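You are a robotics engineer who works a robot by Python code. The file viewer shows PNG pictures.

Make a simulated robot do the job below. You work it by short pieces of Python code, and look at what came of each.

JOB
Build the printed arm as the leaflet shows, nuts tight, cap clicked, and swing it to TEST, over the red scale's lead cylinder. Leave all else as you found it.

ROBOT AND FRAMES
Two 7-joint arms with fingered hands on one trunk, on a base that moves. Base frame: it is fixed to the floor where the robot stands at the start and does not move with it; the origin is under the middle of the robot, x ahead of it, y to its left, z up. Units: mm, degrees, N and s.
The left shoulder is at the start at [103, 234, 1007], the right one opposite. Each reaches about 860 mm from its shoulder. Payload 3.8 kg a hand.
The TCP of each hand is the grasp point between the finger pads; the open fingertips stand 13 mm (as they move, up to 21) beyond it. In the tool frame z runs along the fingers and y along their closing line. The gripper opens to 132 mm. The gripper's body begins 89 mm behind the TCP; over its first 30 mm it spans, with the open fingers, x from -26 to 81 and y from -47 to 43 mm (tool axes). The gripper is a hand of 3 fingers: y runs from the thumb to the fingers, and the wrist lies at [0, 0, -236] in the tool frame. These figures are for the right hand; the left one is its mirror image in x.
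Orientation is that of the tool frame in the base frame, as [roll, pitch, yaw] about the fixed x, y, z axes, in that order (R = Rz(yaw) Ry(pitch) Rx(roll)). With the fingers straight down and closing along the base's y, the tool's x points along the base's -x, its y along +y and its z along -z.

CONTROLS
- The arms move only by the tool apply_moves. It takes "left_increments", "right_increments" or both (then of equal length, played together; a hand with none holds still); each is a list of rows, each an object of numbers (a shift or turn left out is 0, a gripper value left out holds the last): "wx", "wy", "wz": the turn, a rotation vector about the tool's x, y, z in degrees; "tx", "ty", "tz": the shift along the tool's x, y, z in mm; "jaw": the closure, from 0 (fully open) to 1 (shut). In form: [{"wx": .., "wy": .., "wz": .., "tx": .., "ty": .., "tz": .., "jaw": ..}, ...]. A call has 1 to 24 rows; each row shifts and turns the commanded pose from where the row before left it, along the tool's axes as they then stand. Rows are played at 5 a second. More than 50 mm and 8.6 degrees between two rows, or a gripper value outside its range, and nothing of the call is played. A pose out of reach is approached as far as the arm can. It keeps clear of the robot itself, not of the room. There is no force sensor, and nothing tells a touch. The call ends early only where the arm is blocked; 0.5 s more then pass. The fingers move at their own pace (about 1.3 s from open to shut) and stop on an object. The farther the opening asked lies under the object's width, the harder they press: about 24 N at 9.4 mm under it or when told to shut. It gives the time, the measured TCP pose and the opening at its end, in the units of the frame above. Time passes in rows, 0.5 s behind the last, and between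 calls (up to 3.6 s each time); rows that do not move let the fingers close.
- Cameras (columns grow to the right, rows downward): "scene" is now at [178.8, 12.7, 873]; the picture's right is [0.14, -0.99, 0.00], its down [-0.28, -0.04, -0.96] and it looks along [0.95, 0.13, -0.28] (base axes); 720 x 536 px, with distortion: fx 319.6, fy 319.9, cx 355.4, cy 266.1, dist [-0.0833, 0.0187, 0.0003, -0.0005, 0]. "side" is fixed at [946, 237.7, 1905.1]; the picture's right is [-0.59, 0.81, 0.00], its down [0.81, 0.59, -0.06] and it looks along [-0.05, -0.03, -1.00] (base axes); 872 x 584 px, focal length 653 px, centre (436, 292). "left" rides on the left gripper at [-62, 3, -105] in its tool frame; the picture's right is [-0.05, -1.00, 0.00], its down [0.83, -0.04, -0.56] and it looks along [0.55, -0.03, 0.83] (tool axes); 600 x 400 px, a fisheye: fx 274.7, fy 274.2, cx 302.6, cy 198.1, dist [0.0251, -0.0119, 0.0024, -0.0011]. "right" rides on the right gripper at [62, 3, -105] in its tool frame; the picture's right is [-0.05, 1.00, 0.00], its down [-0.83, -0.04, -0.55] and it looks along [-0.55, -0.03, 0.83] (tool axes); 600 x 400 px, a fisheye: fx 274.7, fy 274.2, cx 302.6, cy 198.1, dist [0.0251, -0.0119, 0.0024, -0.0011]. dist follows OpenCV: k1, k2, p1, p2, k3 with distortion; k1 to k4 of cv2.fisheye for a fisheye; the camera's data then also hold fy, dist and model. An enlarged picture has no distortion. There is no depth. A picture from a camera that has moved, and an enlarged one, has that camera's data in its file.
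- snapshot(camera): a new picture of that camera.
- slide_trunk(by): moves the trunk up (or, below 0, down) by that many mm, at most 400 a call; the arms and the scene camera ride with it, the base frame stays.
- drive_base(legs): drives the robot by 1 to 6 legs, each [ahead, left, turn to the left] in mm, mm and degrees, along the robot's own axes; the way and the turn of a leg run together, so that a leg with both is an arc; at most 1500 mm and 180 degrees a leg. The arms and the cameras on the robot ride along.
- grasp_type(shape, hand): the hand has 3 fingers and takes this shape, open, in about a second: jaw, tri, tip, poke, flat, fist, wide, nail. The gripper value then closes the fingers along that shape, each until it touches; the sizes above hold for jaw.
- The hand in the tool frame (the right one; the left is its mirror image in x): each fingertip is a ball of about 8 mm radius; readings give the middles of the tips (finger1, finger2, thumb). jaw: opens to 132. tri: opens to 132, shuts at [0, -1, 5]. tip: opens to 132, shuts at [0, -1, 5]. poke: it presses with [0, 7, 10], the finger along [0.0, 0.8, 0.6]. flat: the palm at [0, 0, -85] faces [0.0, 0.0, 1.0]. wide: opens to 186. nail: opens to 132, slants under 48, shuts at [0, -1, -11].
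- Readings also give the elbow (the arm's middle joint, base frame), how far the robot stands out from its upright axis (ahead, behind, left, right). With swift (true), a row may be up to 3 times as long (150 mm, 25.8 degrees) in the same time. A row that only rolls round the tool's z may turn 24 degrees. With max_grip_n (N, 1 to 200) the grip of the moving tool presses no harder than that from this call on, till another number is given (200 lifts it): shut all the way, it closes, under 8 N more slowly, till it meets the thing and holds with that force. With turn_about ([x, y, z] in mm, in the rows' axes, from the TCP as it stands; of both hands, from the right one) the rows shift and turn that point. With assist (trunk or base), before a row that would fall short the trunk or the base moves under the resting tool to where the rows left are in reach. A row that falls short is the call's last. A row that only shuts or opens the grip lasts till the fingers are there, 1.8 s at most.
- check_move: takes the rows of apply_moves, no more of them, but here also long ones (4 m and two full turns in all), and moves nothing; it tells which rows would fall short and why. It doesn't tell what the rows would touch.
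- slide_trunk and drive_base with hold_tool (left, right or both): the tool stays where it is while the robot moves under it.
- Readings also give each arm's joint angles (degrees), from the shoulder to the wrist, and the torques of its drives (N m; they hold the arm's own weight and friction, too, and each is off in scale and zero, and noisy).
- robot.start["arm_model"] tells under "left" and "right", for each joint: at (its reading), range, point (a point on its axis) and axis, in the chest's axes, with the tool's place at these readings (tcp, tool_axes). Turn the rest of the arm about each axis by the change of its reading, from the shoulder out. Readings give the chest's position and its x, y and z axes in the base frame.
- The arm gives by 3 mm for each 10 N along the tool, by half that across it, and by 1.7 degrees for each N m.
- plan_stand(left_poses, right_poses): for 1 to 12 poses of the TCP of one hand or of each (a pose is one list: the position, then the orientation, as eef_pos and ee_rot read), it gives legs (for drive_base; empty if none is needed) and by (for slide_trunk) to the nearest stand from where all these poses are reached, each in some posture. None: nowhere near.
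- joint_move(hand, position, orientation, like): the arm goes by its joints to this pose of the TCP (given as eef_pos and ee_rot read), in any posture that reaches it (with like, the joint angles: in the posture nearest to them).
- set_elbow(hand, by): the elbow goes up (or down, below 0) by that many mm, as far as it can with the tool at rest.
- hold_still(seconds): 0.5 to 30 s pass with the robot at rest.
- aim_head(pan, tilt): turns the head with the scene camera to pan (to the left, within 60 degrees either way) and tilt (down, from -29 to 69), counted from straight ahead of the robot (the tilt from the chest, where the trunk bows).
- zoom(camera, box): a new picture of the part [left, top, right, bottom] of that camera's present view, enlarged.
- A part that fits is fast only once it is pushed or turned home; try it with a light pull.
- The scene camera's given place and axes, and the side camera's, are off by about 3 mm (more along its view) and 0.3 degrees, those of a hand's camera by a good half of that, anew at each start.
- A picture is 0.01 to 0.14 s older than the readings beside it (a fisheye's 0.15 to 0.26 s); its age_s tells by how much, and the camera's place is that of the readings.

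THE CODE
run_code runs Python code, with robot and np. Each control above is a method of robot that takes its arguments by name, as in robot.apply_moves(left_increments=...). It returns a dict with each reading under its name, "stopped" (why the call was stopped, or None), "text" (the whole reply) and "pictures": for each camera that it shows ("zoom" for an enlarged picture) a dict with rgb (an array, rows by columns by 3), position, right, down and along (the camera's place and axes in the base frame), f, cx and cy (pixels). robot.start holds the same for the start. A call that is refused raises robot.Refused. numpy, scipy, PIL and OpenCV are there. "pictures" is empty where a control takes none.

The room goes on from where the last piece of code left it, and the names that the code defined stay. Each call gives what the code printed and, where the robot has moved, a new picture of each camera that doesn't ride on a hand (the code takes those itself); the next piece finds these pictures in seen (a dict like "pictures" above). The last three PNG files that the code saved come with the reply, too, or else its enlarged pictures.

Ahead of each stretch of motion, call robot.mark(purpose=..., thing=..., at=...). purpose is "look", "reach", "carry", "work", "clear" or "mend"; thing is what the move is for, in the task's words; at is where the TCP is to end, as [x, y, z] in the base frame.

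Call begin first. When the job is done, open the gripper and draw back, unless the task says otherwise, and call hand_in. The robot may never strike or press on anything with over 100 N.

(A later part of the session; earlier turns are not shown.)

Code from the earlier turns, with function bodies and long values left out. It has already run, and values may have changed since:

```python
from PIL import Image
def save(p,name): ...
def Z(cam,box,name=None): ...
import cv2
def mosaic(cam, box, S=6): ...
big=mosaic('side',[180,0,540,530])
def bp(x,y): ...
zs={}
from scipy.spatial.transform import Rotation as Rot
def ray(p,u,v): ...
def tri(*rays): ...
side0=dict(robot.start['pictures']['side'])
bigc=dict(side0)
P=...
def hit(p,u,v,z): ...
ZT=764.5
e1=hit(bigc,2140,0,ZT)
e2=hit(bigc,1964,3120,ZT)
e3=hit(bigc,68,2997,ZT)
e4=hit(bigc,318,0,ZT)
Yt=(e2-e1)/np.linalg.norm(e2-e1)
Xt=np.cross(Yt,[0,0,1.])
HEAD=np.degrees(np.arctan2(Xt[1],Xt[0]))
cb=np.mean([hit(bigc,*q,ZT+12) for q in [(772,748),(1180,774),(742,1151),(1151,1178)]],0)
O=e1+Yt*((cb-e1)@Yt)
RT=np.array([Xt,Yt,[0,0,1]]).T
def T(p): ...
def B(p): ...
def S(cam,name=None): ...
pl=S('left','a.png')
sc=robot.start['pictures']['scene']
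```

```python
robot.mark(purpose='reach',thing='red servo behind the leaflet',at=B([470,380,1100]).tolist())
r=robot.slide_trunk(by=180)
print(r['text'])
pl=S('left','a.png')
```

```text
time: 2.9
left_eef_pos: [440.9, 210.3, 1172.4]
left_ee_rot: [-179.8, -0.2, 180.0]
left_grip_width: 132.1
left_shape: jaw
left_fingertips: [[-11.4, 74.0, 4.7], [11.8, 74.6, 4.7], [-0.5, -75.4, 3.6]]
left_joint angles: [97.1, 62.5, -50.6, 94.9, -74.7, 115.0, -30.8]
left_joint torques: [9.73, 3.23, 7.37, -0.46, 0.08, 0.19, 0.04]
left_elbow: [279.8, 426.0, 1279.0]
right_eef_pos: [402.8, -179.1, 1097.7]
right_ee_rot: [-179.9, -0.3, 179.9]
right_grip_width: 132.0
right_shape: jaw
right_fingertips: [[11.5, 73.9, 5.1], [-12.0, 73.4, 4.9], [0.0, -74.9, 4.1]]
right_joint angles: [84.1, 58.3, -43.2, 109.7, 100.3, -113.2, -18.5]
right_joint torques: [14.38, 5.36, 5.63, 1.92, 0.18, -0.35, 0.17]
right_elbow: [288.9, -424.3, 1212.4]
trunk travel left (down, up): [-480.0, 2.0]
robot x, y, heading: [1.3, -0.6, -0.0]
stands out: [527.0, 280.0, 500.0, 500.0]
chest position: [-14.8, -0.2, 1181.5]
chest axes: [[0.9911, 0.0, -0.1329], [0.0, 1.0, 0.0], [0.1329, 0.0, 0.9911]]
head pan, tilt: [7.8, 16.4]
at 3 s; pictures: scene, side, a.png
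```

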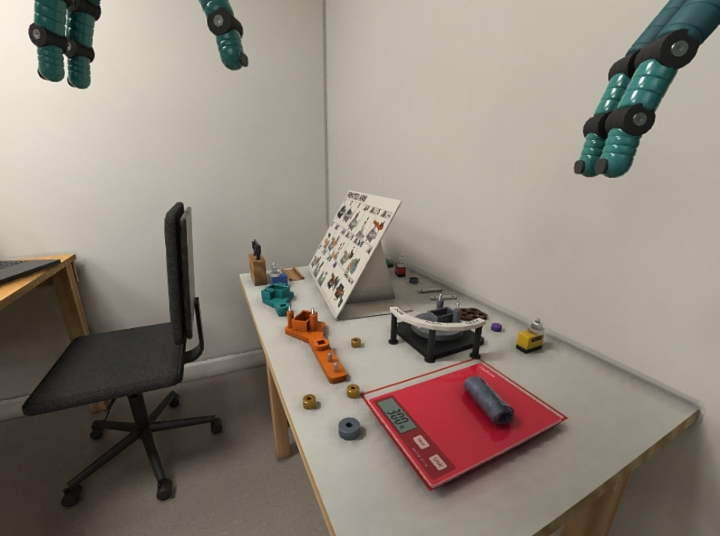

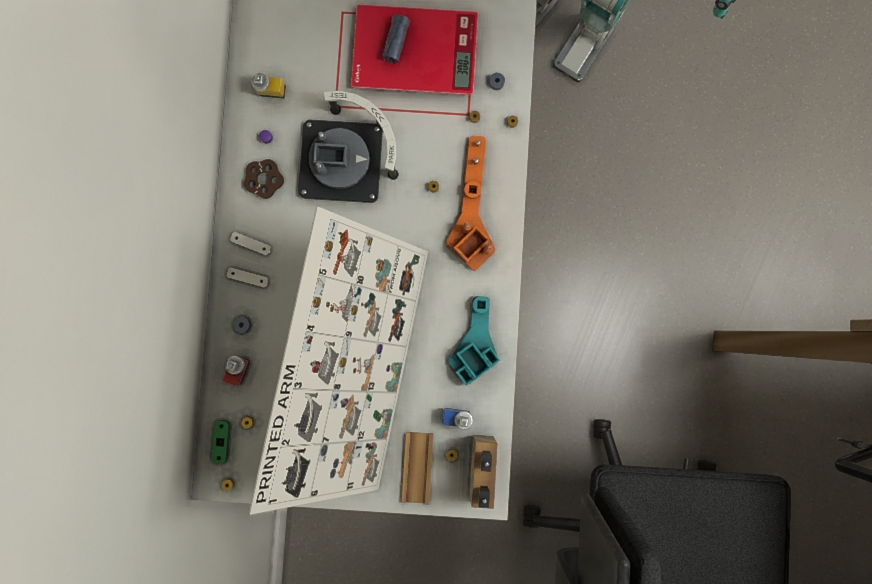

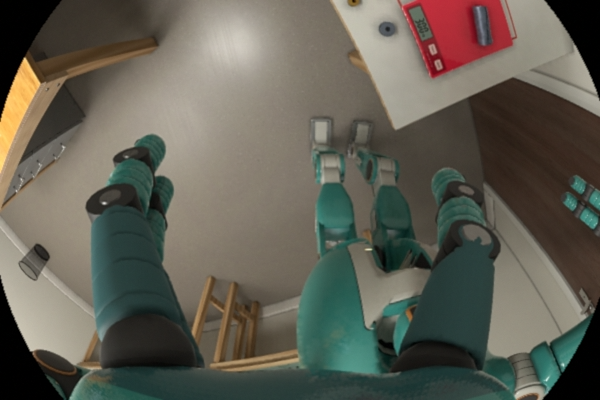

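```python
sc1=seen['scene']; print({a:b for a,b in sc1.items() if a!='rgb'})
zs['D']=Z('scene',[365,245,485,334],'a.png')
zs['E']=Z('scene',[440,285,560,374],'b.png')
zs['F']=Z('scene',[230,230,350,319],'c.png')
```

```text
{'position': array([ 202. ,   12.6, 1087.3]), 'right': array([ 0.14, -0.99, -0.  ]), 'down': array([-0.28, -0.04, -0.96]), 'along': array([ 0.95,  0.13, -0.28]), 'f': 319.6, 'cx': 355.4, 'cy': 266.1, 'fy': 319.9, 'dist': array([-0.08,  0.02,  0.  , -0.  ,  0.  ]), 'model': 'radial', 'age_s': 0.033}
at 3 s; pictures: a.png, b.png, c.png
```

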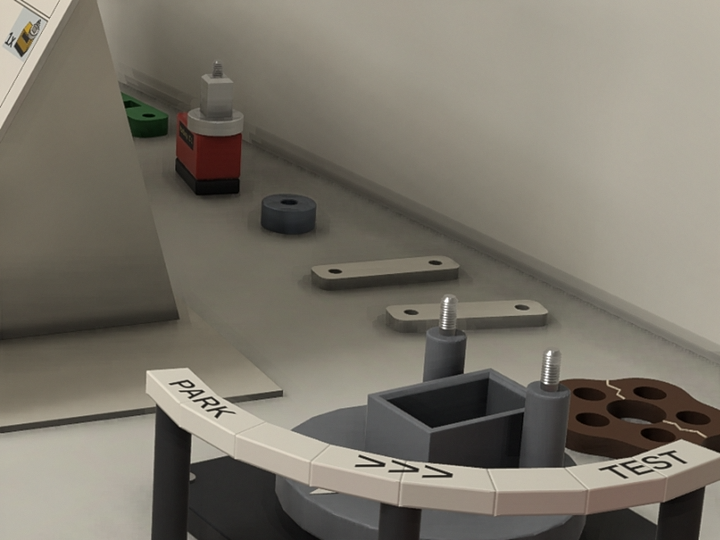

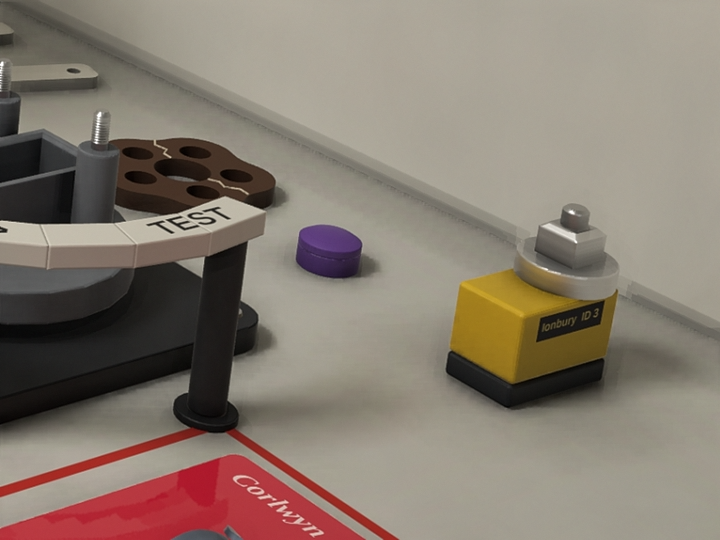

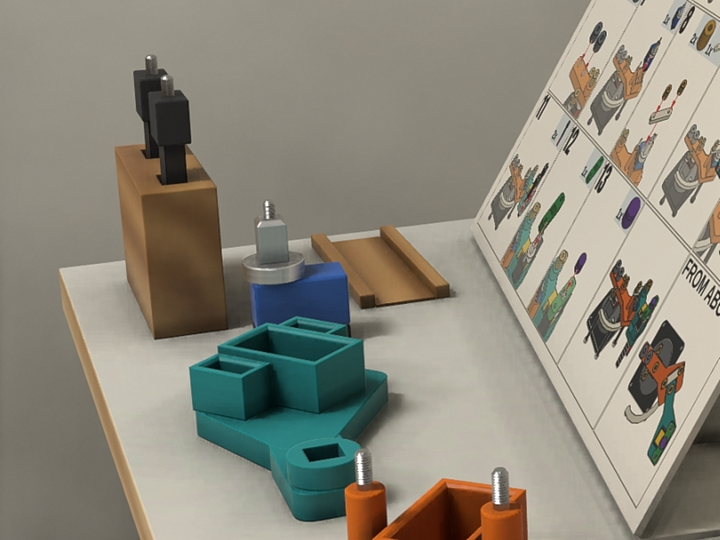

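```python
P2={'s1a':((339,1428),'D',(522,307)),'s1b':((504,1493),'D',(411,312)),'s2a':((317,1640),'D',(435,262)),'s2b':((489,1687),'D',(335,271)),
'w2':((366,1948),'D',(289,202)),'red':((291,2196),'D',(218,62)),'gr1':((248,2558),'D',(149,115)),'bs1':((845,802),'D',(553,351)),'bs2':((831,989),'D',(450,297)),
'cap':((511,815),'E',(330,239)),'yel':((465,464),'E',(576,209)),'pk1':((809,857),'D',(560,399)),'pk2':((802,973),'D',(491,369)),'pk3':((999,986),'D',(368,395)),'pk4':((1003,869),'D',(430,430)),
'railP':((1280,1021),'D',(146,371)),'railT':((863,552),'E',(266,211)),'yelc':((611,470),'E',(524,315)),'f1':((1840,2786),'F',(167,77)),'f2':((1828,3007),'F',(152,57)),'blue':((1707,2540),'F',(269,203)),
'tp1':((1757,2053),'F',(364,341)),'tp2':((1660,2123),'F',(268,322)),'tq':((1922,2162),'F',(190,367)),'thub':((1808,1828),'F',(323,452)),'blk':((1905,2662),'F',(141,195)),'blk2':((1773,2654),'F',(216,187))}
for k,(a,c,b) in P2.items():
    X,e=tri(ray(bigc,*a),ray(zs[c],*b)); print(k,T(X),np.round(e,2))
for k,a,z in [('nutD',(1629,2731),777),('nutE',(400,2537),777),('nutF',(282,2911),777),('gr2',(232,2748),773),('grc',(240,2653),773)]: print(k,T(hit(bigc,*a,z)))
print('leaf', T(hit(side0,250.5,514,1027)),T(hit(side0,379,490,770)))
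print('leaf2',T(tri(ray(side0,250.5,514),ray(sc1,348,191))[0]),T(tri(ray(side0,317.5,207),ray(sc1,401,200))[0]))
print('leafbase',T(hit(zs['D'],283,393,766)),T(hit(zs['D'],179,319,766)))
sc0=robot.start['pictures']['scene']
print('chairback',[ (T(tri(ray(sc0,*a),ray(sc1,*b))[0])) for a,b in [((166,137),(179,202)),((8,340),(23,408)),((69,205),(75,254))]])
```

```text
s1a [500.52 147.61 771.49] [0.29 0.29]
s1b [451.14 163.46 771.5 ] [0.21 0.21]
s2a [501.64 209.82 771.83] [0.39 0.39]
s2b [450.96 220.16 771.58] [0.23 0.23]
w2 [478.15 297.83 778.48] [0.45 0.45]
red [475.47 365.45 837.29] [0.43 0.43]
gr1 [498.1  472.92 777.07] [0.35 0.35]
bs1 [353.74 -25.99 843.31] [0.61 0.61]
bs2 [353.8   26.28 843.51] [0.74 0.74]
cap [463.58 -35.02 776.28] [0.25 0.25]
yel [ 470.61 -120.38  825.29] [0.12 0.12]
pk1 [367.54 -16.74 819.68] [0.81 0.81]
pk2 [366.92  16.29 817.77] [0.2 0.2]
pk3 [312.24  15.92 818.02] [1.25 1.25]
pk4 [312.94 -16.91 819.09] [0.79 0.79]
railP [230.58  26.08 837.9 ] [0.62 0.62]
railT [354.85 -98.12 838.12] [0.43 0.43]
yelc [ 436.6  -131.26  799.91] [0.38 0.38]
f1 [ 51.95 485.28 892.05] [0.35 0.35]
f2 [ 51.94 540.8  891.8 ] [0.11 0.11]
blue [ 87.2  432.95 837.03] [0.13 0.13]
tp1 [ 89.88 299.35 810.08] [10.15 10.15]
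tp2 [ 85.71 326.36 811.69] [20.41 20.41]
tq [ 31.2  329.44 797.23] [0.13 0.13]
thub [ 67.96 237.21 787.47] [0.09 0.09]
blk [ 31.95 461.56 840.17] [0.26 0.26]
blk2 [ 67.46 461.72 840.08] [0.23 0.23]
nutD [102.78 496.27 777.  ]
nutE [455.7  464.12 777.  ]
nutF [480.6  570.86 777.  ]
gr2 [499.8  527.18 773.  ]
grc [499.75 500.35 773.  ]
leaf [ 371.66  543.15 1027.  ] [222.61 564.17 770.  ]
leaf2 [ 369.49  543.74 1027.53] [ 313.41  129.93 1030.33]
leafbase [356.27 124.43 766.  ] [359.43 210.95 766.  ]
chairback [array([-178.1 ,  762.6 ,  996.93]), array([-663.16,  595.75,  439.61]), array([-657.84, 1234.42,  761.5 ])]
at 3 s; pictures: none, as the robot has not moved
```

```python
from scipy.optimize import least_squares
AM=robot.start['arm_model']
def Rm(rpy): return Rot.from_euler('xyz',rpy,degrees=True).as_matrix()
def rpy(R): return Rot.from_matrix(R).as_euler('xyz',degrees=True)
def rv(v): return Rot.from_rotvec(np.radians(np.asarray(v,float))).as_matrix()
def orth(R):
    u,s,vt=np.linalg.svd(R); return u@vt
def fk(h,q):
    m=AM[h]; R=np.eye(3); t=np.zeros(3); pts=[]
    for i in range(7):
        a=np.array(m['axis'][i]); a=a/np.linalg.norm(a); p=np.array(m['point'][i])
        pts.append(R@p+t)
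        Ri=rv(a*(q[i]-m['at'][i])); t=R@(p-Ri@p)+t; R=R@Ri
    return R@np.array(m['tcp'])+t, R@orth(np.array(m['tool_axes']).T), np.array(pts)
def chest(r): return np.array(r['chest position'],float), orth(np.array(r['chest axes']).T)
st=r
cp,cR=chest(r)
for h in ('left','right'):
    p,R,pts=fk(h,r[h+'_joint angles']); print(cR@p+cp,r[h+'_eef_pos'],rpy(cR@R),cR@pts[3]+cp,r[h+'_elbow'],cR@pts[1]+cp,cR@pts[5]+cp)
# tool orientation in table frame: fingers down, yaw = angle of tool y from +Y_t (ccw)
def Rdown(yaw,tilt=(0,0)):
    R=rv([0,0,yaw])@np.array([[-1,0,0],[0,1,0],[0,0,-1.]])
    return rv([tilt[0],tilt[1],0])@R
def chestT(x,y,hd):
    Rz=rv([0,0,hd]); return Rz@np.array([-16.1,0,1181.5])+[x,y,0], Rz@rv([0,7.64,0])
def ik(h,pT,RTt,ch,q0,wq=0.02):
    m=AM[h]; lo,hi=np.array(m['range']).T
    cp,cR=ch
    def f(q):
        p,R,_=fk(h,q)
        return np.r_[cR@p+cp-pT, 3*np.degrees(Rot.from_matrix((cR@R).T@RTt).as_rotvec()), wq*(q-q0)]
    s=least_squares(f,np.clip(q0,lo+1e-3,hi-1e-3),bounds=(lo,hi))
    p,R,pts=fk(h,s.x)
    return s.x,np.linalg.norm(s.fun[:6]),pts@cR.T+cp
def pose(pT,RTt): return B(pT).tolist()+rpy(RT@RTt).tolist()
for nm,p,R in [('red',[470,370,790],Rdown(180+70)),('nutF',[480,571,770],Rdown(180)),('green',[500,500,770],Rdown(180))]:
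    try: print(nm,robot.plan_stand(left_poses=[pose(p,R)])['text'])
    except Exception as e: print(e)
print(robot.plan_stand(right_poses=[pose([476,155,770],Rdown(-17)),pose([330,0,850],Rdown(0))])['text'])
```

```text
[ 439.4   210.62 1170.46] [440.9, 210.3, 1172.4] [-179.95   -0.29  179.94] [ 279.23  425.12 1274.65] [279.8, 426.0, 1279.0] [  28.03  235.91 1197.83] [ 440.56  210.86 1406.83]
[ 402.75 -179.21 1097.03] [402.8, -179.1, 1097.7] [-179.9    -0.27  179.96] [ 289.3  -427.14 1212.28] [288.9, -424.3, 1212.4] [  27.46 -237.7  1193.44] [ 403.81 -178.77 1333.39]
red legs: [[600.0, 300.0, 0.0], [0.0, 0.0, -60.0]]
by: -100.0
nutF legs: [[750.0, 375.0, 0.0], [0.0, 0.0, -60.0]]
by: -100.0
green legs: [[675.0, 300.0, 0.0], [0.0, 0.0, -60.0]]
by: -100.0
legs: [[525.0, 300.0, 0.0]]
by: -100.0
at 3 s; pictures: scene, side
```

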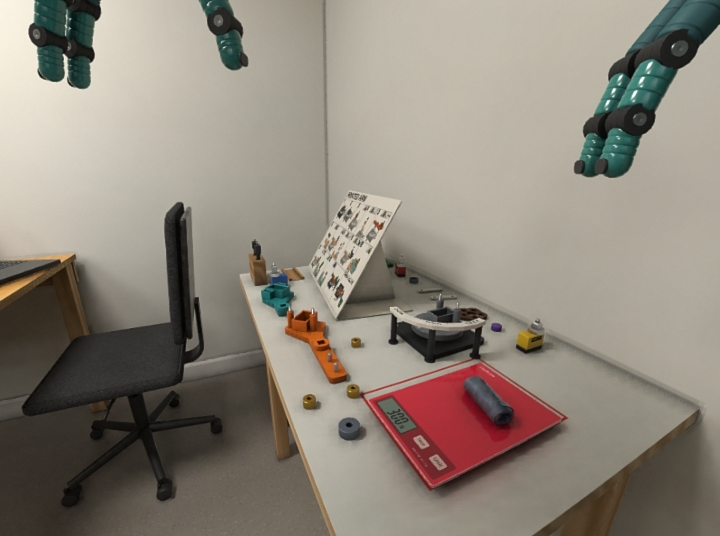

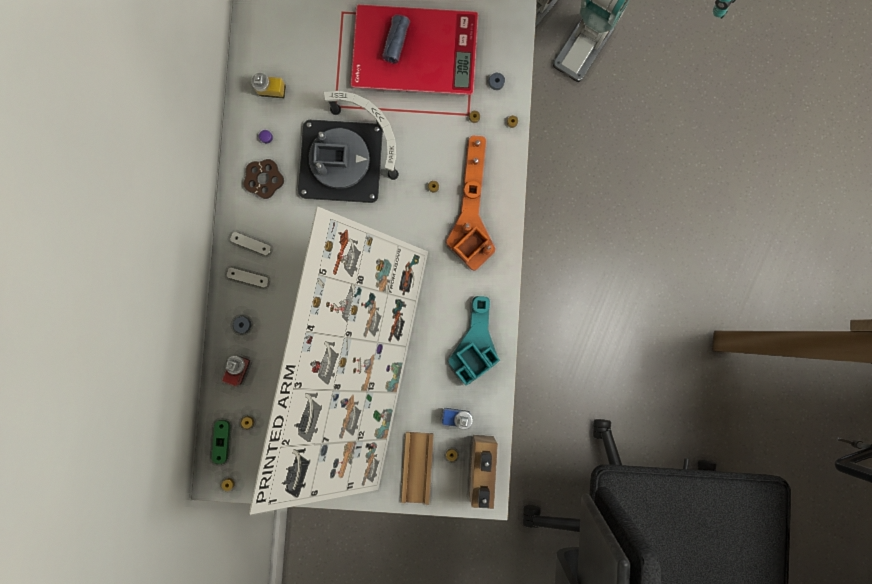

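```python
zb=Z('left',[280,100,460,320],'a.png'); print({a:b for a,b in zb.items() if a!='rgb'})
zc=Z('side',[530,0,675,97],'b.png')
qL=np.array(st['left_joint angles']); qR=np.array(st['right_joint angles'])
LA=np.array([314,130,1029.]); LB=np.array([370,543,1028.])
def segdist(a,b,c,d):
    t=np.linspace(0,1,40)[:,None]; P=a+(b-a)*t
    u=np.clip(((P-c)@(d-c))/((d-c)@(d-c)),0,1)[:,None]
    return np.linalg.norm(P-(c+(d-c)*u),axis=1).min()
for X in (-130,-160,-200):
  for Y in (200,):
    ch=chestT(X,Y,0)
    for nm,h,p,R in [('red','left',[476,375,790],Rdown(180)),('nutE','left',[456,464,768],Rdown(180)),('nutF','left',[480,571,768],Rdown(180)),('green','left',[500,500,770],Rdown(180)),('strap','right',[476,155,770],Rdown(-17)),('strap2','right',[476,215,770],Rdown(-12)),('yel','right',[460,-120,790],Rdown(0)),('baseL','left',[340,0,850],Rdown(180))]:
        q0=(qL if h=='left' else qR).copy()
        if h=='left': q0[6]=120
        q,e,pts=ik(h,np.array(p,float),R,ch,q0)
        print(X,Y,nm,q.round(0),round(e,1),'elb',pts[3].round(0),'clear',segdist(pts[3],pts[5],LA,LB).round(0))
```

```text
{'position': array([ 502.3,  215.2, 1277. ]), 'right': array([ 0.05, -1.  ,  0.  ]), 'down': array([-0.83, -0.04,  0.56]), 'along': array([-0.56, -0.03, -0.83]), 'f': 628.4, 'cx': 110.7, 'cy': 263.2, 'age_s': 0.219}
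-130 200 red [ 78.  26. -70.  37. -99.  76. 116.] 0.0 elb [ 204.  475. 1101.] clear 31.0
-130 200 nutE [  71.   38.  -69.   47. -100.   74.  113.] 0.0 elb [ 182.  549. 1089.] clear 5.0
-130 200 nutF [ 75.  31. -70.  11. -91.  72.  83.] 3.1 elb [ 196.  508. 1094.] clear 11.0
-130 200 green [ 78.  25. -73.  11. -90.  71.  90.] 7.5 elb [ 203.  470. 1096.] clear 18.0
-130 200 strap [ 84.   2. -72.  11.  82. -71. -49.] 9.8 elb [ 190.   59. 1097.] clear 36.0
-130 200 strap2 [ 85.  -2. -76.  11.  85. -67. -48.] 22.4 elb [ 180.   86. 1098.] clear 22.0
-130 200 yel [ 69.  42. -62.  46.  78. -78. -74.] 0.0 elb [ 173. -173. 1094.] clear 273.0
-130 200 baseL [ 98. -21. -76.  11. -93.  79. 140.] 5.3 elb [ 124.  213. 1140.] clear 106.0
-160 200 red [ 83.  15. -74.  11. -92.  73. 102.] 7.6 elb [ 177.  406. 1107.] clear 30.0
-160 200 nutE [ 76.  27. -70.  22. -96.  73. 100.] 0.1 elb [ 171.  482. 1093.] clear 6.0
-160 200 nutF [ 76.  31. -76.  11. -85.  67.  84.] 20.2 elb [ 168.  504. 1095.] clear 6.0
-160 200 green [ 78.  25. -78.  11. -86.  66.  91.] 25.1 elb [ 174.  468. 1097.] clear 10.0
-160 200 strap [ 84.   3. -76.  11.  86. -66. -49.] 26.6 elb [ 161.   55. 1098.] clear 30.0
-160 200 strap2 [ 85.  -1. -79.  11.  87. -63. -49.] 39.0 elb [ 152.   81. 1098.] clear 14.0
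-160 200 yel [ 77.  29. -63.  17.  80. -76. -89.] 0.3 elb [ 171.  -98. 1103.] clear 241.0
-160 200 baseL [ 98. -19. -80.  11. -89.  75. 139.] 18.2 elb [ 101.  220. 1141.] clear 106.0
-200 200 red [ 83.  15. -79.  11. -87.  66. 102.] 31.1 elb [ 137.  408. 1108.] clear 21.0
-200 200 nutE [ 79.  22. -77.  11. -87.  67.  94.] 21.6 elb [ 135.  451. 1096.] clear 4.0
-200 200 nutF [ 77.  30. -80.  11. -83.  61.  85.] 43.7 elb [ 129.  500. 1096.] clear 9.0
-200 200 green [ 79.  24. -80.  11. -84.  60.  91.] 49.1 elb [ 134.  466. 1097.] clear 2.0
-200 200 strap [ 84.   4. -79.  11.  89. -60. -50.] 49.8 elb [ 123.   50. 1098.] clear 23.0
-200 200 strap2 [ 85.  -0. -80.  11.  88. -57. -50.] 61.8 elb [ 115.   75. 1098.] clear 2.0
-200 200 yel [ 79.  27. -73.  11.  90. -69. -91.] 23.0 elb [ 136.  -78. 1107.] clear 232.0
-200 200 baseL [ 98. -17. -82.  11. -87.  70. 136.] 36.0 elb [  70.  230. 1140.] clear 105.0
at 3 s; pictures: a.png, b.png
```

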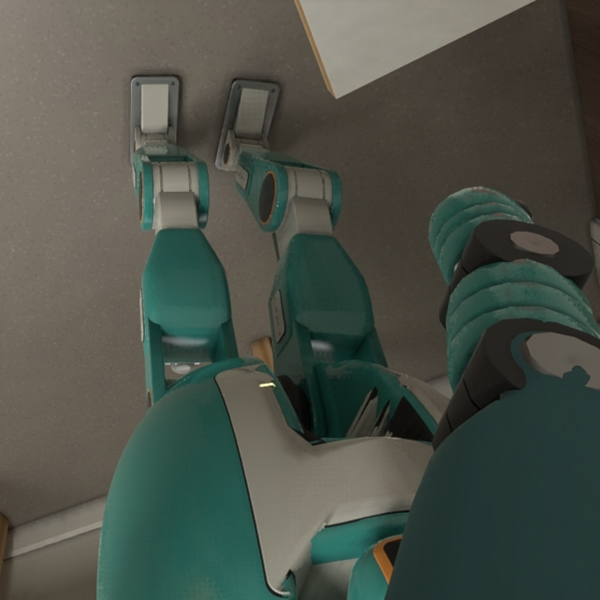

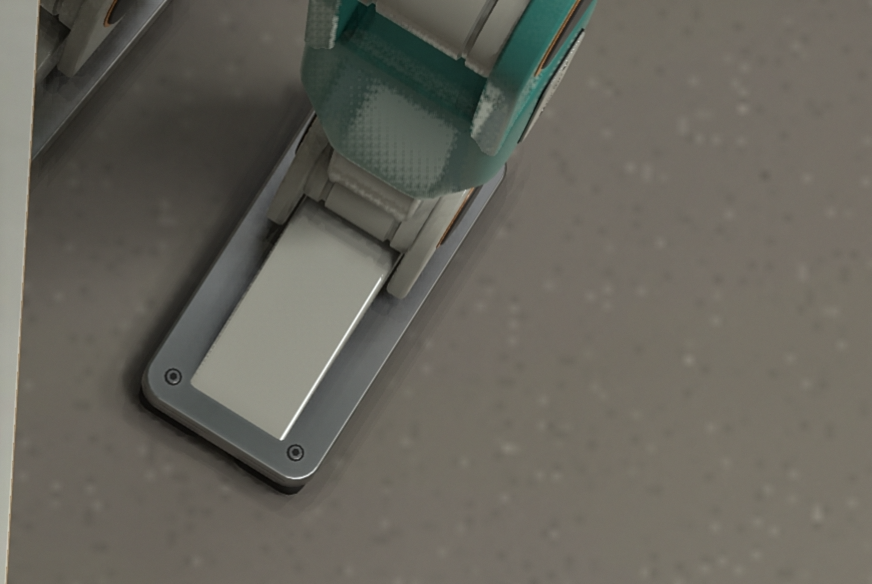

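```python
def hity(p,u,v,y):
    o,d=ray(p,u,v); return o+d*(y-o[1])/d[1]
print('toes',hit(zb,132,77,15),hit(zb,180,77,15),hit(zb,234,80,15),hit(zb,280,84,15),hit(zc,143,385,15),hit(zc,300,480,15),hit(zc,505,175,15))
for nm,q in [('knee R top',(312,168)),('knee R mid',(312,198)),('thigh R low',(312,236)),('thigh R',(335,305)),('thigh R up',(335,345)),('hipR',(345,365))]:
    print(nm,[hity(zb,*q,y).round(0) for y in (-70,-90,-110)])
for nm,q in [('knee L top',(175,163)),('knee L mid',(175,190)),('thigh L low',(178,230)),('thigh L',(186,300)),('thigh L up',(188,345))]:
    print(nm,[hity(zb,*q,y).round(0) for y in (70,90,110)])
for nm,q in [('chest mid',(330,460)),('chest low',(305,440))]:
    print(nm,[hity(zb,*q,y).round(0) for y in (0,40)])
Z('left',[290,220,440,370],'a.png');
```

```text
toes [106.84 151.86  15.  ] [111.61  55.05  15.  ] [110.91 -54.84  15.  ] [ 107.37 -149.52   15.  ] [104.1   57.84  15.  ] [ 97.77 147.92  15.  ] [-87.31 141.2   15.  ]
knee R top [array([154., -70., 515.]), array([130., -90., 462.]), array([ 105., -110.,  408.])]
knee R mid [array([123., -70., 541.]), array([ 97., -90., 490.]), array([  70., -110.,  438.])]
thigh R low [array([ 85., -70., 575.]), array([ 55., -90., 525.]), array([  26., -110.,  476.])]
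thigh R [array([ 63., -70., 694.]), array([ 33., -90., 653.]), array([   2., -110.,  612.])]
thigh R up [array([ 28., -70., 724.]), array([ -6., -90., 685.]), array([ -39., -110.,  647.])]
hipR [array([ 30., -70., 760.]), array([ -3., -90., 724.]), array([ -36., -110.,  687.])]
knee L top [array([  8.,  70., 200.]), array([ 76.,  90., 349.]), array([144., 110., 497.])]
knee L mid [array([-26.,  70., 243.]), array([ 46.,  90., 386.]), array([119., 110., 528.])]
thigh L low [array([-54.,  70., 339.]), array([ 22.,  90., 468.]), array([ 99., 110., 598.])]
thigh L [array([-79.,  70., 507.]), array([  1.,  90., 613.]), array([ 81., 110., 719.])]
thigh L up [array([-111.,   70.,  574.]), array([-27.,  90., 671.]), array([ 58., 110., 768.])]
chest mid [array([ 60.,   0., 916.]), array([142.,  40., 983.])]
chest low [array([ 23.,   0., 862.]), array([112.,  40., 939.])]
at 3 s; pictures: a.png
```

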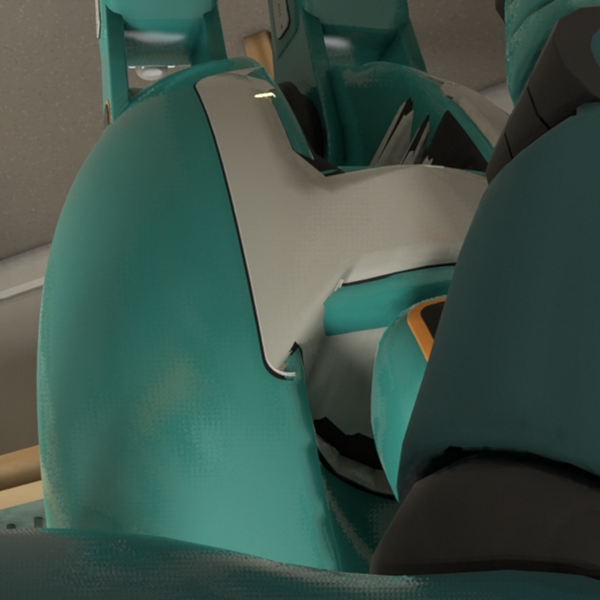

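```python
def ik2(h,pT,RTt,ch,q0,elbz=None,we=0.05,wq=0.02,marg=4):
    m=AM[h]; lo,hi=np.array(m['range'],float).T; lo=lo+marg; hi=hi-marg
    cp,cR=ch
    def f(q):
        p,R,pts=fk(h,q)
        e=[] if elbz is None else [we*((cR@pts[3]+cp)[2]-elbz)]
        return np.r_[cR@p+cp-pT, 3*np.degrees(Rot.from_matrix((cR@R).T@RTt).as_rotvec()), wq*(q-q0),e]
    s=least_squares(f,np.clip(q0,lo+1e-3,hi-1e-3),bounds=(lo,hi))
    p,R,pts=fk(h,s.x)
    return s.x,np.linalg.norm(s.fun[:6]),pts@cR.T+cp
tests=[('red',[476,368,816],180+65),('red2',[476,368,816],180-25),('w2',[478,298,773],180),('nutE',[456,464,773],180),('nutF',[480,571,773],180),('green',[500,500,772],180),('strap',[476,155,760],180-17),('strap2',[476,215,760],180-12),('base',[340,0,850],180),('yel',[470,-120,810],180),('nutA',[32,-90,773],180),('blue',[87,433,816],180),('teal',[70,290,790],180)]
for X,Y,hd in [(-90,150,0),(-130,150,-30),(-150,100,-40),(-130,0,-30)]:
    ch=chestT(X,Y,hd); print('stand',X,Y,hd)
    for nm,p,yw in tests:
        best=None
        for j7 in (-120,0,120):
            q0=np.array([110,50,-40,60,-60,70,j7],float)
            q,e,pts=ik2('left',np.array(p,float),Rdown(yw),ch,q0,elbz=1300,we=0.01,wq=0.01)
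            if best is None or e<best[1]-0.3: best=(q,e,pts)
        q,e,pts=best
        print('  ',nm,q.round(0),round(e,1),'elb',pts[3].round(0),'clear',segdist(pts[3],pts[5],LA,LB).round(0))
```

```text
stand -90 150 0
   red [  82.   44.  -86.   64.  -88.   71. -168.] 0.9 elb [ 232.  512. 1149.] clear 67.0
   red2 [ 104.   35. -135.   63.  -42.   48.   89.] 0.0 elb [ 253.  445. 1236.] clear 99.0
   w2 [ 101.   22. -141.   54.  -32.   46.  114.] 0.0 elb [ 260.  380. 1198.] clear 75.0
   nutE [ 100.   41. -142.   64.  -35.   41.  101.] 0.0 elb [ 243.  488. 1218.] clear 54.0
   nutF [  87.   46. -131.   40.  -37.   55.   84.] 0.0 elb [ 226.  527. 1162.] clear 43.0
   green [  89.   39. -132.   39.  -36.   55.   91.] 0.0 elb [ 242.  488. 1159.] clear 52.0
   strap [  91.    2. -120.   22.  -51.   64.  106.] 0.1 elb [ 232.  284. 1111.] clear 34.0
   strap2 [  98.   11. -137.   42.  -34.   52.  108.] 0.0 elb [ 253.  326. 1162.] clear 59.0
   base [ 121.   -6. -129.   58.  -32.   51.  149.] 0.0 elb [ 201.  205. 1254.] clear 127.0
   yel [ 94. -19. -90.  14. -84.  55. 142.] 79.7 elb [ 170.  176. 1119.] clear 87.0
   nutA [  80.  -19.  -90.   82. -114.   80. -151.] 10.3 elb [ 159.  195. 1059.] clear 165.0
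   blue [  -0.   50.  -11.  140. -123.  111.  137.] 32.5 elb [-87. 637. 967.] clear 220.0
   teal [  48.   44.  -78.  140. -127.   99. -168.] 23.8 elb [ 136.  564. 1003.] clear 232.0
stand -130 150 -30
   red [  90.   83. -120.   88.  -71.   48. -163.] 0.0 elb [ 289.  500. 1245.] clear 106.0
   red2 [  97.   81. -131.   88.  -66.   44.  105.] 0.0 elb [ 294.  486. 1259.] clear 110.0
   w2 [ 100.   63. -143.   82.  -51.   33.  130.] 0.0 elb [ 326.  396. 1247.] clear 104.0
   nutE [  94.   84. -143.   85.  -54.   33.  112.] 0.0 elb [ 284.  508. 1250.] clear 66.0
   nutF [  76.   88. -128.   66.  -41.   42.   87.] 0.0 elb [ 266.  541. 1217.] clear 66.0
   green [  85.   81. -136.   69.  -40.   40.   96.] 0.0 elb [ 292.  502. 1223.] clear 83.0
   strap [ 100.   43. -143.   71.  -40.   36.  119.] 0.0 elb [ 328.  282. 1223.] clear 109.0
   strap2 [ 100.   51. -143.   77.  -46.   34.  123.] 0.0 elb [ 333.  329. 1233.] clear 106.0
   base [ 119.   29. -137.   87.  -46.   38.  168.] 0.0 elb [ 277.  191. 1308.] clear 137.0
   yel [ 88.   6. -86.  11. -82.  68. 141.] 27.2 elb [ 233.  119. 1119.] clear 100.0
   nutA [ 121.   -7. -122.   92.  -70.   33. -133.] 0.0 elb [ 140.   48. 1252.] clear 284.0
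   blue [ -43.  123.  -21.  140. -112.   17.  168.] 57.6 elb [ 204.  568. 1304.] clear 187.0
   teal [  13.   48.  -45.  140. -130.  111. -168.] 62.3 elb [156. 522. 950.] clear 193.0
stand -150 100 -40
   red [   9.   95.  -30.   88.  -83.   61. -168.] 0.3 elb [ 248.  502. 1193.] clear 85.0
   red2 [  72.  101. -107.   89.  -69.   47.   97.] 0.0 elb [ 272.  465. 1249.] clear 104.0
   w2 [  95.   83. -143.   86.  -55.   33.  125.] 0.0 elb [ 321.  377. 1251.] clear 104.0
   nutE [  62.  102. -114.   82.  -52.   36.  101.] 0.0 elb [ 264.  477. 1239.] clear 61.0
   nutF [  45.   96. -109.   56.  -24.   45.   69.] 0.0 elb [ 269.  477. 1200.] clear 60.0
   green [  61.   95. -118.   63.  -34.   43.   83.] 0.0 elb [ 284.  457. 1211.] clear 80.0
   strap [  98.   64. -143.   82.  -51.   32.  121.] 0.0 elb [ 343.  269. 1239.] clear 118.0
   strap2 [  96.   72. -143.   85.  -54.   31.  122.] 0.0 elb [ 339.  315. 1242.] clear 111.0
   base [  95.   64. -106.  106.  -90.   59. -168.] 7.2 elb [ 343.  257. 1240.] clear 117.0
   yel [  95.   28. -131.   35.  -37.   60.  142.] 0.0 elb [ 289.   82. 1172.] clear 147.0
   nutA [ 117.    7. -126.  110.  -95.   33. -107.] 0.0 elb [ 175.  -16. 1261.] clear 293.0
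   blue [  54.  131. -143.  140.   16.  -10.    8.] 31.8 elb [ 129.  537. 1333.] clear 246.0
   teal [ -39.   57.   -0.  140. -120.   79.  156.] 71.8 elb [  53.  586. 1063.] clear 177.0
stand -130 0 -30
   red [  91.   92. -133.   79.  -54.   44.  168.] 0.0 elb [ 257.  394. 1255.] clear 105.0
   red2 [  80.   95. -118.   79.  -61.   47.   81.] 0.0 elb [ 249.  407. 1243.] clear 100.0
   w2 [  94.   80. -143.   80.  -48.   34.  109.] 0.0 elb [ 297.  337. 1244.] clear 98.0
   nutE [  69.   93. -122.   67.  -40.   42.   82.] 0.0 elb [ 247.  415. 1217.] clear 56.0
   nutF [ 36.  74. -69.  11. -51.  70.  57.] 1.9 elb [ 250.  393. 1093.] clear 22.0
   green [  56.   83. -111.   40.  -30.   55.   69.] 0.0 elb [ 265.  394. 1160.] clear 60.0
   strap [  98.   63. -143.   82.  -51.   32.  112.] 0.0 elb [ 327.  247. 1239.] clear 113.0
   strap2 [  96.   70. -143.   82.  -51.   32.  110.] 0.0 elb [ 317.  288. 1239.] clear 105.0
   base [  39.   44.  -27.  111. -123.  111.  168.] 1.4 elb [259. 273. 993.] clear 18.0
   yel [ 104.   29. -140.   56.  -32.   49.  140.] 0.0 elb [ 303.   53. 1224.] clear 195.0
   nutA [ 116.    5. -125.  124. -116.   37.  -89.] 0.0 elb [ 202.  -65. 1254.] clear 301.0
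   blue [  67.  143. -143.  137. -125.   22.  135.] 0.1 elb [   3.  484. 1335.] clear 267.0
   teal [  65.  112. -143.  140. -160.   18. -168.] 51.7 elb [ 161.  471. 1267.] clear 220.0
at 3 s; pictures: none, as the robot has not moved
```

```python
for nm,q,z in [('t2 leg foot',(155,42),0),('t2 corner',(40,72),760),('t2 edge',(0,32),760),('t2 edge2',(2,205),760),('stool',(209,277),0),('stool2',(234,284),0),('stool3',(257,302),0),('bin',(40,250),0),('dark',(84,118),0),('tleg',(350,55),0),('tcorner',(396,129),764.5),('wall',(483,185),0)]:
    print(nm,T(hit(pl,*q,z)).round(0))
def leg_to(cur,tgt):
    # cur,tgt=(X,Y,heading) in table frame; constant twist
    th=np.radians(tgt[2]-cur[2]); d=(rv([0,0,-cur[2]])@np.array([tgt[0]-cur[0],tgt[1]-cur[1],0]))[:2]
    if abs(th)<1e-6: return [float(d[0]),float(d[1]),0.0]
    V=np.array([[np.sin(th),-(1-np.cos(th))],[1-np.cos(th),np.sin(th)]])/th
    v=np.linalg.solve(V,d); return [float(v[0]),float(v[1]),float(np.degrees(th))]
def standT(r):
    x,y,h=r['robot x, y, heading']; p=T([x,y,0]); return np.array([p[0],p[1],h-HEAD])
print(standT(st)); print(leg_to(standT(st),(-250,-250,10)))
```

```text
t2 leg foot [-667.  269.    0.]
t2 corner [-623.  237.  760.]
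t2 edge [-692.  470.  760.]
t2 edge2 [-1304.   155.   760.]
stool [-1467. -1131.     0.]
stool2 [-1340. -1282.     0.]
stool3 [-1322. -1557.     0.]
bin [-3126.   -96.     0.]
dark [-1331.   267.     0.]
tleg [  65. -284.    0.]
tcorner [   2. -348.  764.]
wall [  537. -1323.     0.]
[-160.5  -639.77   57.71]
[147.0238406398021, 384.5576168358737, -47.71108355822252]
at 3 s; pictures: none, as the robot has not moved
```

```python
robot.mark(purpose='reach',thing='red servo',at=B([470,370,1100]).tolist())
r=robot.drive_base(legs=[leg_to(standT(st),(-250,-120,0))]); st=r
print(r['stopped'],standT(r)); print(r['text'])
```

```text
None [-247.75 -132.76    0.21]
time: 7.9
left_eef_pos: [800.6, 92.0, 1174.5]
left_ee_rot: [-179.9, 0.0, 122.5]
left_grip_width: 132.1
left_shape: jaw
left_fingertips: [[-11.4, 74.0, 4.7], [11.8, 74.6, 4.7], [-0.5, -75.4, 3.6]]
left_joint angles: [97.3, 62.7, -50.5, 95.0, -74.6, 115.1, -30.7]
left_joint torques: [9.17, 2.86, 6.92, -0.56, 0.0, 0.07, 0.01]
left_elbow: [897.7, 343.0, 1279.0]
right_eef_pos: [452.3, -87.4, 1099.5]
right_ee_rot: [-179.8, 0.0, 122.6]
right_grip_width: 132.0
right_shape: jaw
right_fingertips: [[11.5, 73.9, 5.1], [-12.0, 73.4, 4.9], [0.0, -74.9, 4.1]]
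right_joint angles: [84.3, 58.4, -43.1, 109.9, 100.4, -113.3, -18.4]
right_joint torques: [13.9, 4.62, 5.27, 1.58, 0.05, -0.19, 0.11]
right_elbow: [182.5, -126.3, 1213.4]
trunk travel left (down, up): [-480.0, 2.0]
robot x, y, heading: [383.3, 344.0, -57.5]
stands out: [524.0, 280.0, 500.0, 500.0]
chest position: [378.2, 361.7, 1181.0]
chest axes: [[0.5342, -0.8352, -0.1308], [0.8424, 0.5388, 0.0003], [0.0702, -0.1104, 0.9914]]
head pan, tilt: [7.8, 16.3]
cut short: leg 1
at 8 s; pictures: scene, side
```

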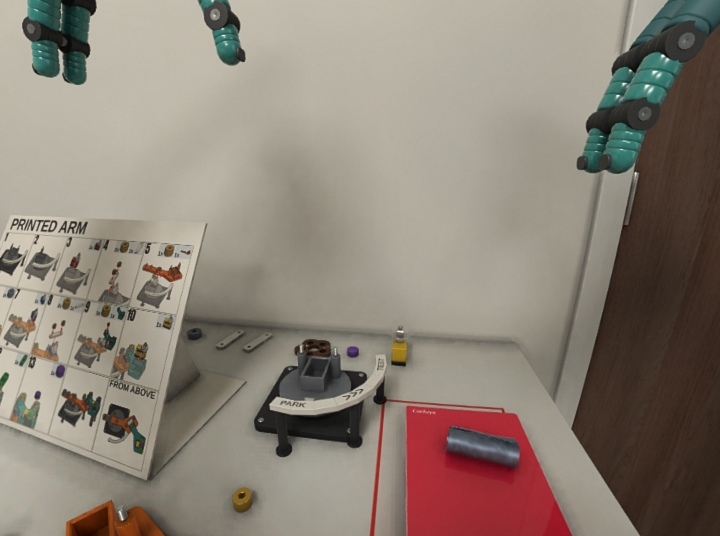

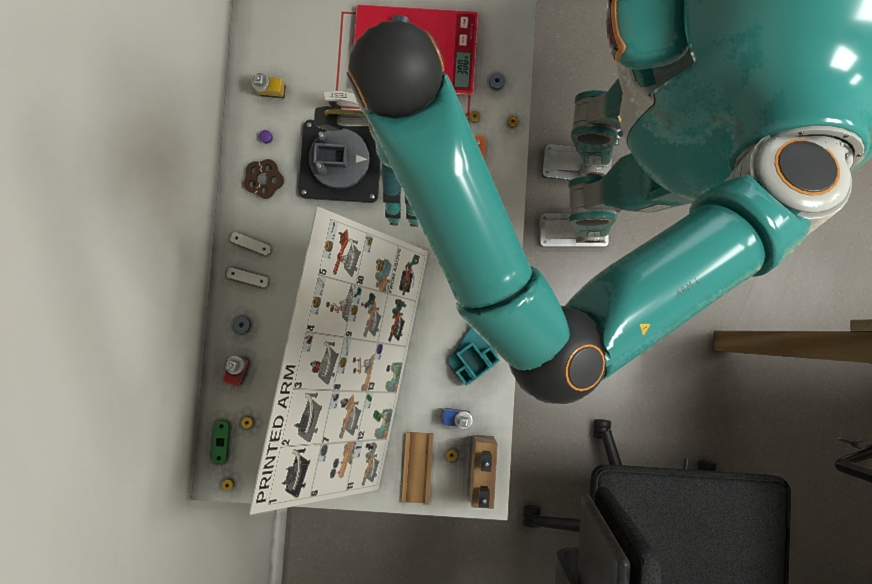

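```python
sc2=seen['scene']; sd2=seen['side']
zs['G']=Z('scene',[260,325,400,429],'a.png')
pl2=S('left','b.png'); pr2=S('right','c.png')
zs['H']=Z('scene',[175,295,295,384])
zs['I']=Z('scene',[320,295,440,384])
print(T(sc2['position']),T(pl2['position']),T(pr2['position']))
```

```text
[ -48.24 -113.92 1087.8 ] [ 249.33   90.42 1279.6 ] [  93.61 -301.85 1205.4 ]
at 8 s; pictures: a.png, b.png, c.png
```

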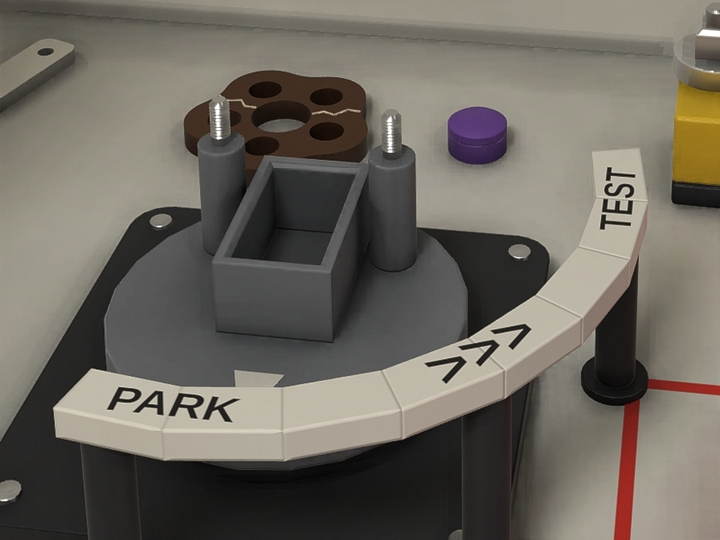

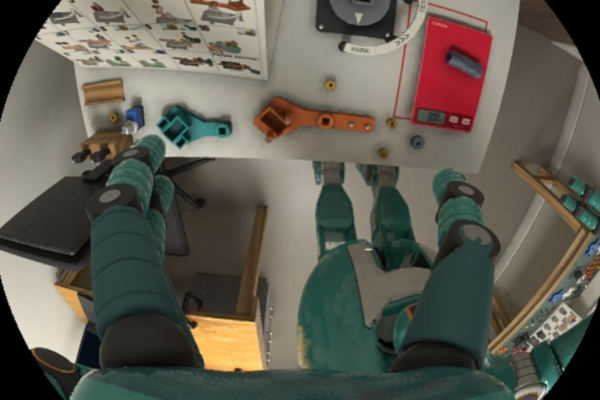

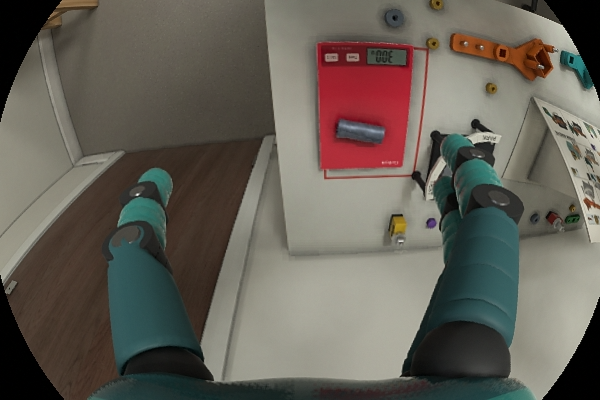

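```python
def proj(p,Xb):
    Xb=np.atleast_2d(Xb); d=Xb-np.array(p['position'],float)
    z=d@np.array(p['along']); x=d@np.array(p['right'])/z; y=d@np.array(p['down'])/z
    m=p.get('model')
    if m=='radial':
        k1,k2,p1,p2,k3=p['dist']; r2=x*x+y*y; s=1+k1*r2+k2*r2**2+k3*r2**3
        x,y=x*s+2*p1*x*y+p2*(r2+2*x*x), y*s+p1*(r2+2*y*y)+2*p2*x*y
    elif m=='fisheye':
        k=p['dist']; r=np.hypot(x,y)+1e-12; th=np.arctan(r); th=np.where(z<0,np.pi-th,th); td=th*(1+k[0]*th**2+k[1]*th**4+k[2]*th**6+k[3]*th**8); x,y=x*td/r*np.sign(z),y*td/r*np.sign(z)
    return np.c_[x*p['f']+p['cx'],y*p.get('fy',p['f'])+p['cy']]
def BB(P): return np.atleast_2d(np.asarray(P,float))@RT.T+O
def projT(p,P): return proj(p,BB(P))
def ortho(p,c,half,z,s=8,step=10,yaw=0):
    # view from above: up=+X (rotated by yaw), left=+Y; labels are offsets from c
    n=int(2*half*s); u,v=np.meshgrid(np.arange(n),np.arange(n))
    a=half-v/s; b=half-u/s; cs,sn=np.cos(np.radians(yaw)),np.sin(np.radians(yaw))
    Pw=np.stack([c[0]+a*cs-b*sn,c[1]+a*sn+b*cs,np.full(a.shape,z)],-1).reshape(-1,3)
    uv=projT(p,Pw).reshape(n,n,2).astype(np.float32)
    im=cv2.remap(np.asarray(p['rgb']).astype(np.uint8),uv[...,0],uv[...,1],cv2.INTER_CUBIC)
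    g=np.percentile(im,99); im=(255*np.clip(im/g,0,1)**0.75).astype(np.uint8)
    for i in np.arange(-(half//step)*step,half+1,step):
        for j in np.arange(-(half//step)*step,half+1,step):
            cv2.drawMarker(im,(int(round((half-j)*s)),int(round((half-i)*s))),(0,255,0),cv2.MARKER_CROSS,5,1)
        cv2.putText(im,str(int(i)),(2,int((half-i)*s)+4),0,0.4,(255,255,0),1); cv2.putText(im,str(int(i)),(int((half-i)*s)-8,12),0,0.4,(255,255,0),1)
    return im
def show(ims,name='a.png',cols=None):
    cols=cols or len(ims); h=max(i.shape[0] for i in ims); w=max(i.shape[1] for i in ims)
    rows=(len(ims)+cols-1)//cols; out=np.zeros((rows*h,cols*w,3),np.uint8)
    for k,i in enumerate(ims): out[(k//cols)*h:(k//cols)*h+i.shape[0],(k%cols)*w:(k%cols)*w+i.shape[1]]=i
    Image.fromarray(out).save(name)
show([ortho(bigc,(340,0),40,818.5,10),ortho(bigc,(476,365.5),40,799.5,10,yaw=72)],'a.png')
show([ortho(bigc,(87.2,433),40,799.5,10),ortho(bigc,(470.6,-120.4),40,799.5,10)],'b.png')
print(T(tri(ray(sd2,628,135),ray(pl2,355,240))[0]),tri(ray(sd2,628,135),ray(pl2,355,240))[1])
print(T(tri(ray(sd2,611,20),ray(pl2,393,328))[0]),tri(ray(sd2,611,20),ray(pl2,393,328))[1])
print(T(tri(ray(sd2,571,195),ray(pl2,328,166))[0]),tri(ray(sd2,571,195),ray(pl2,328,166))[1])
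print(T(tri(ray(sd2,690,202),ray(pl2,300,300))[0]),tri(ray(sd2,690,202),ray(pl2,300,300))[1])
```

```text
[-156.54  -55.74  830.11] [np.float64(4.012969520154011), np.float64(4.0129695201538915)]
[ -49.47  -71.69 1124.53] [np.float64(32.08715984488492), np.float64(32.08715984488491)]
[-122.28  -13.19  541.05] [np.float64(3.6727137270570895), np.float64(3.6727137270569754)]
[-221.15   70.06  947.4 ] [np.float64(2.571137278770273), np.float64(2.5711372787703444)]
at 8 s; pictures: a.png, b.png
```

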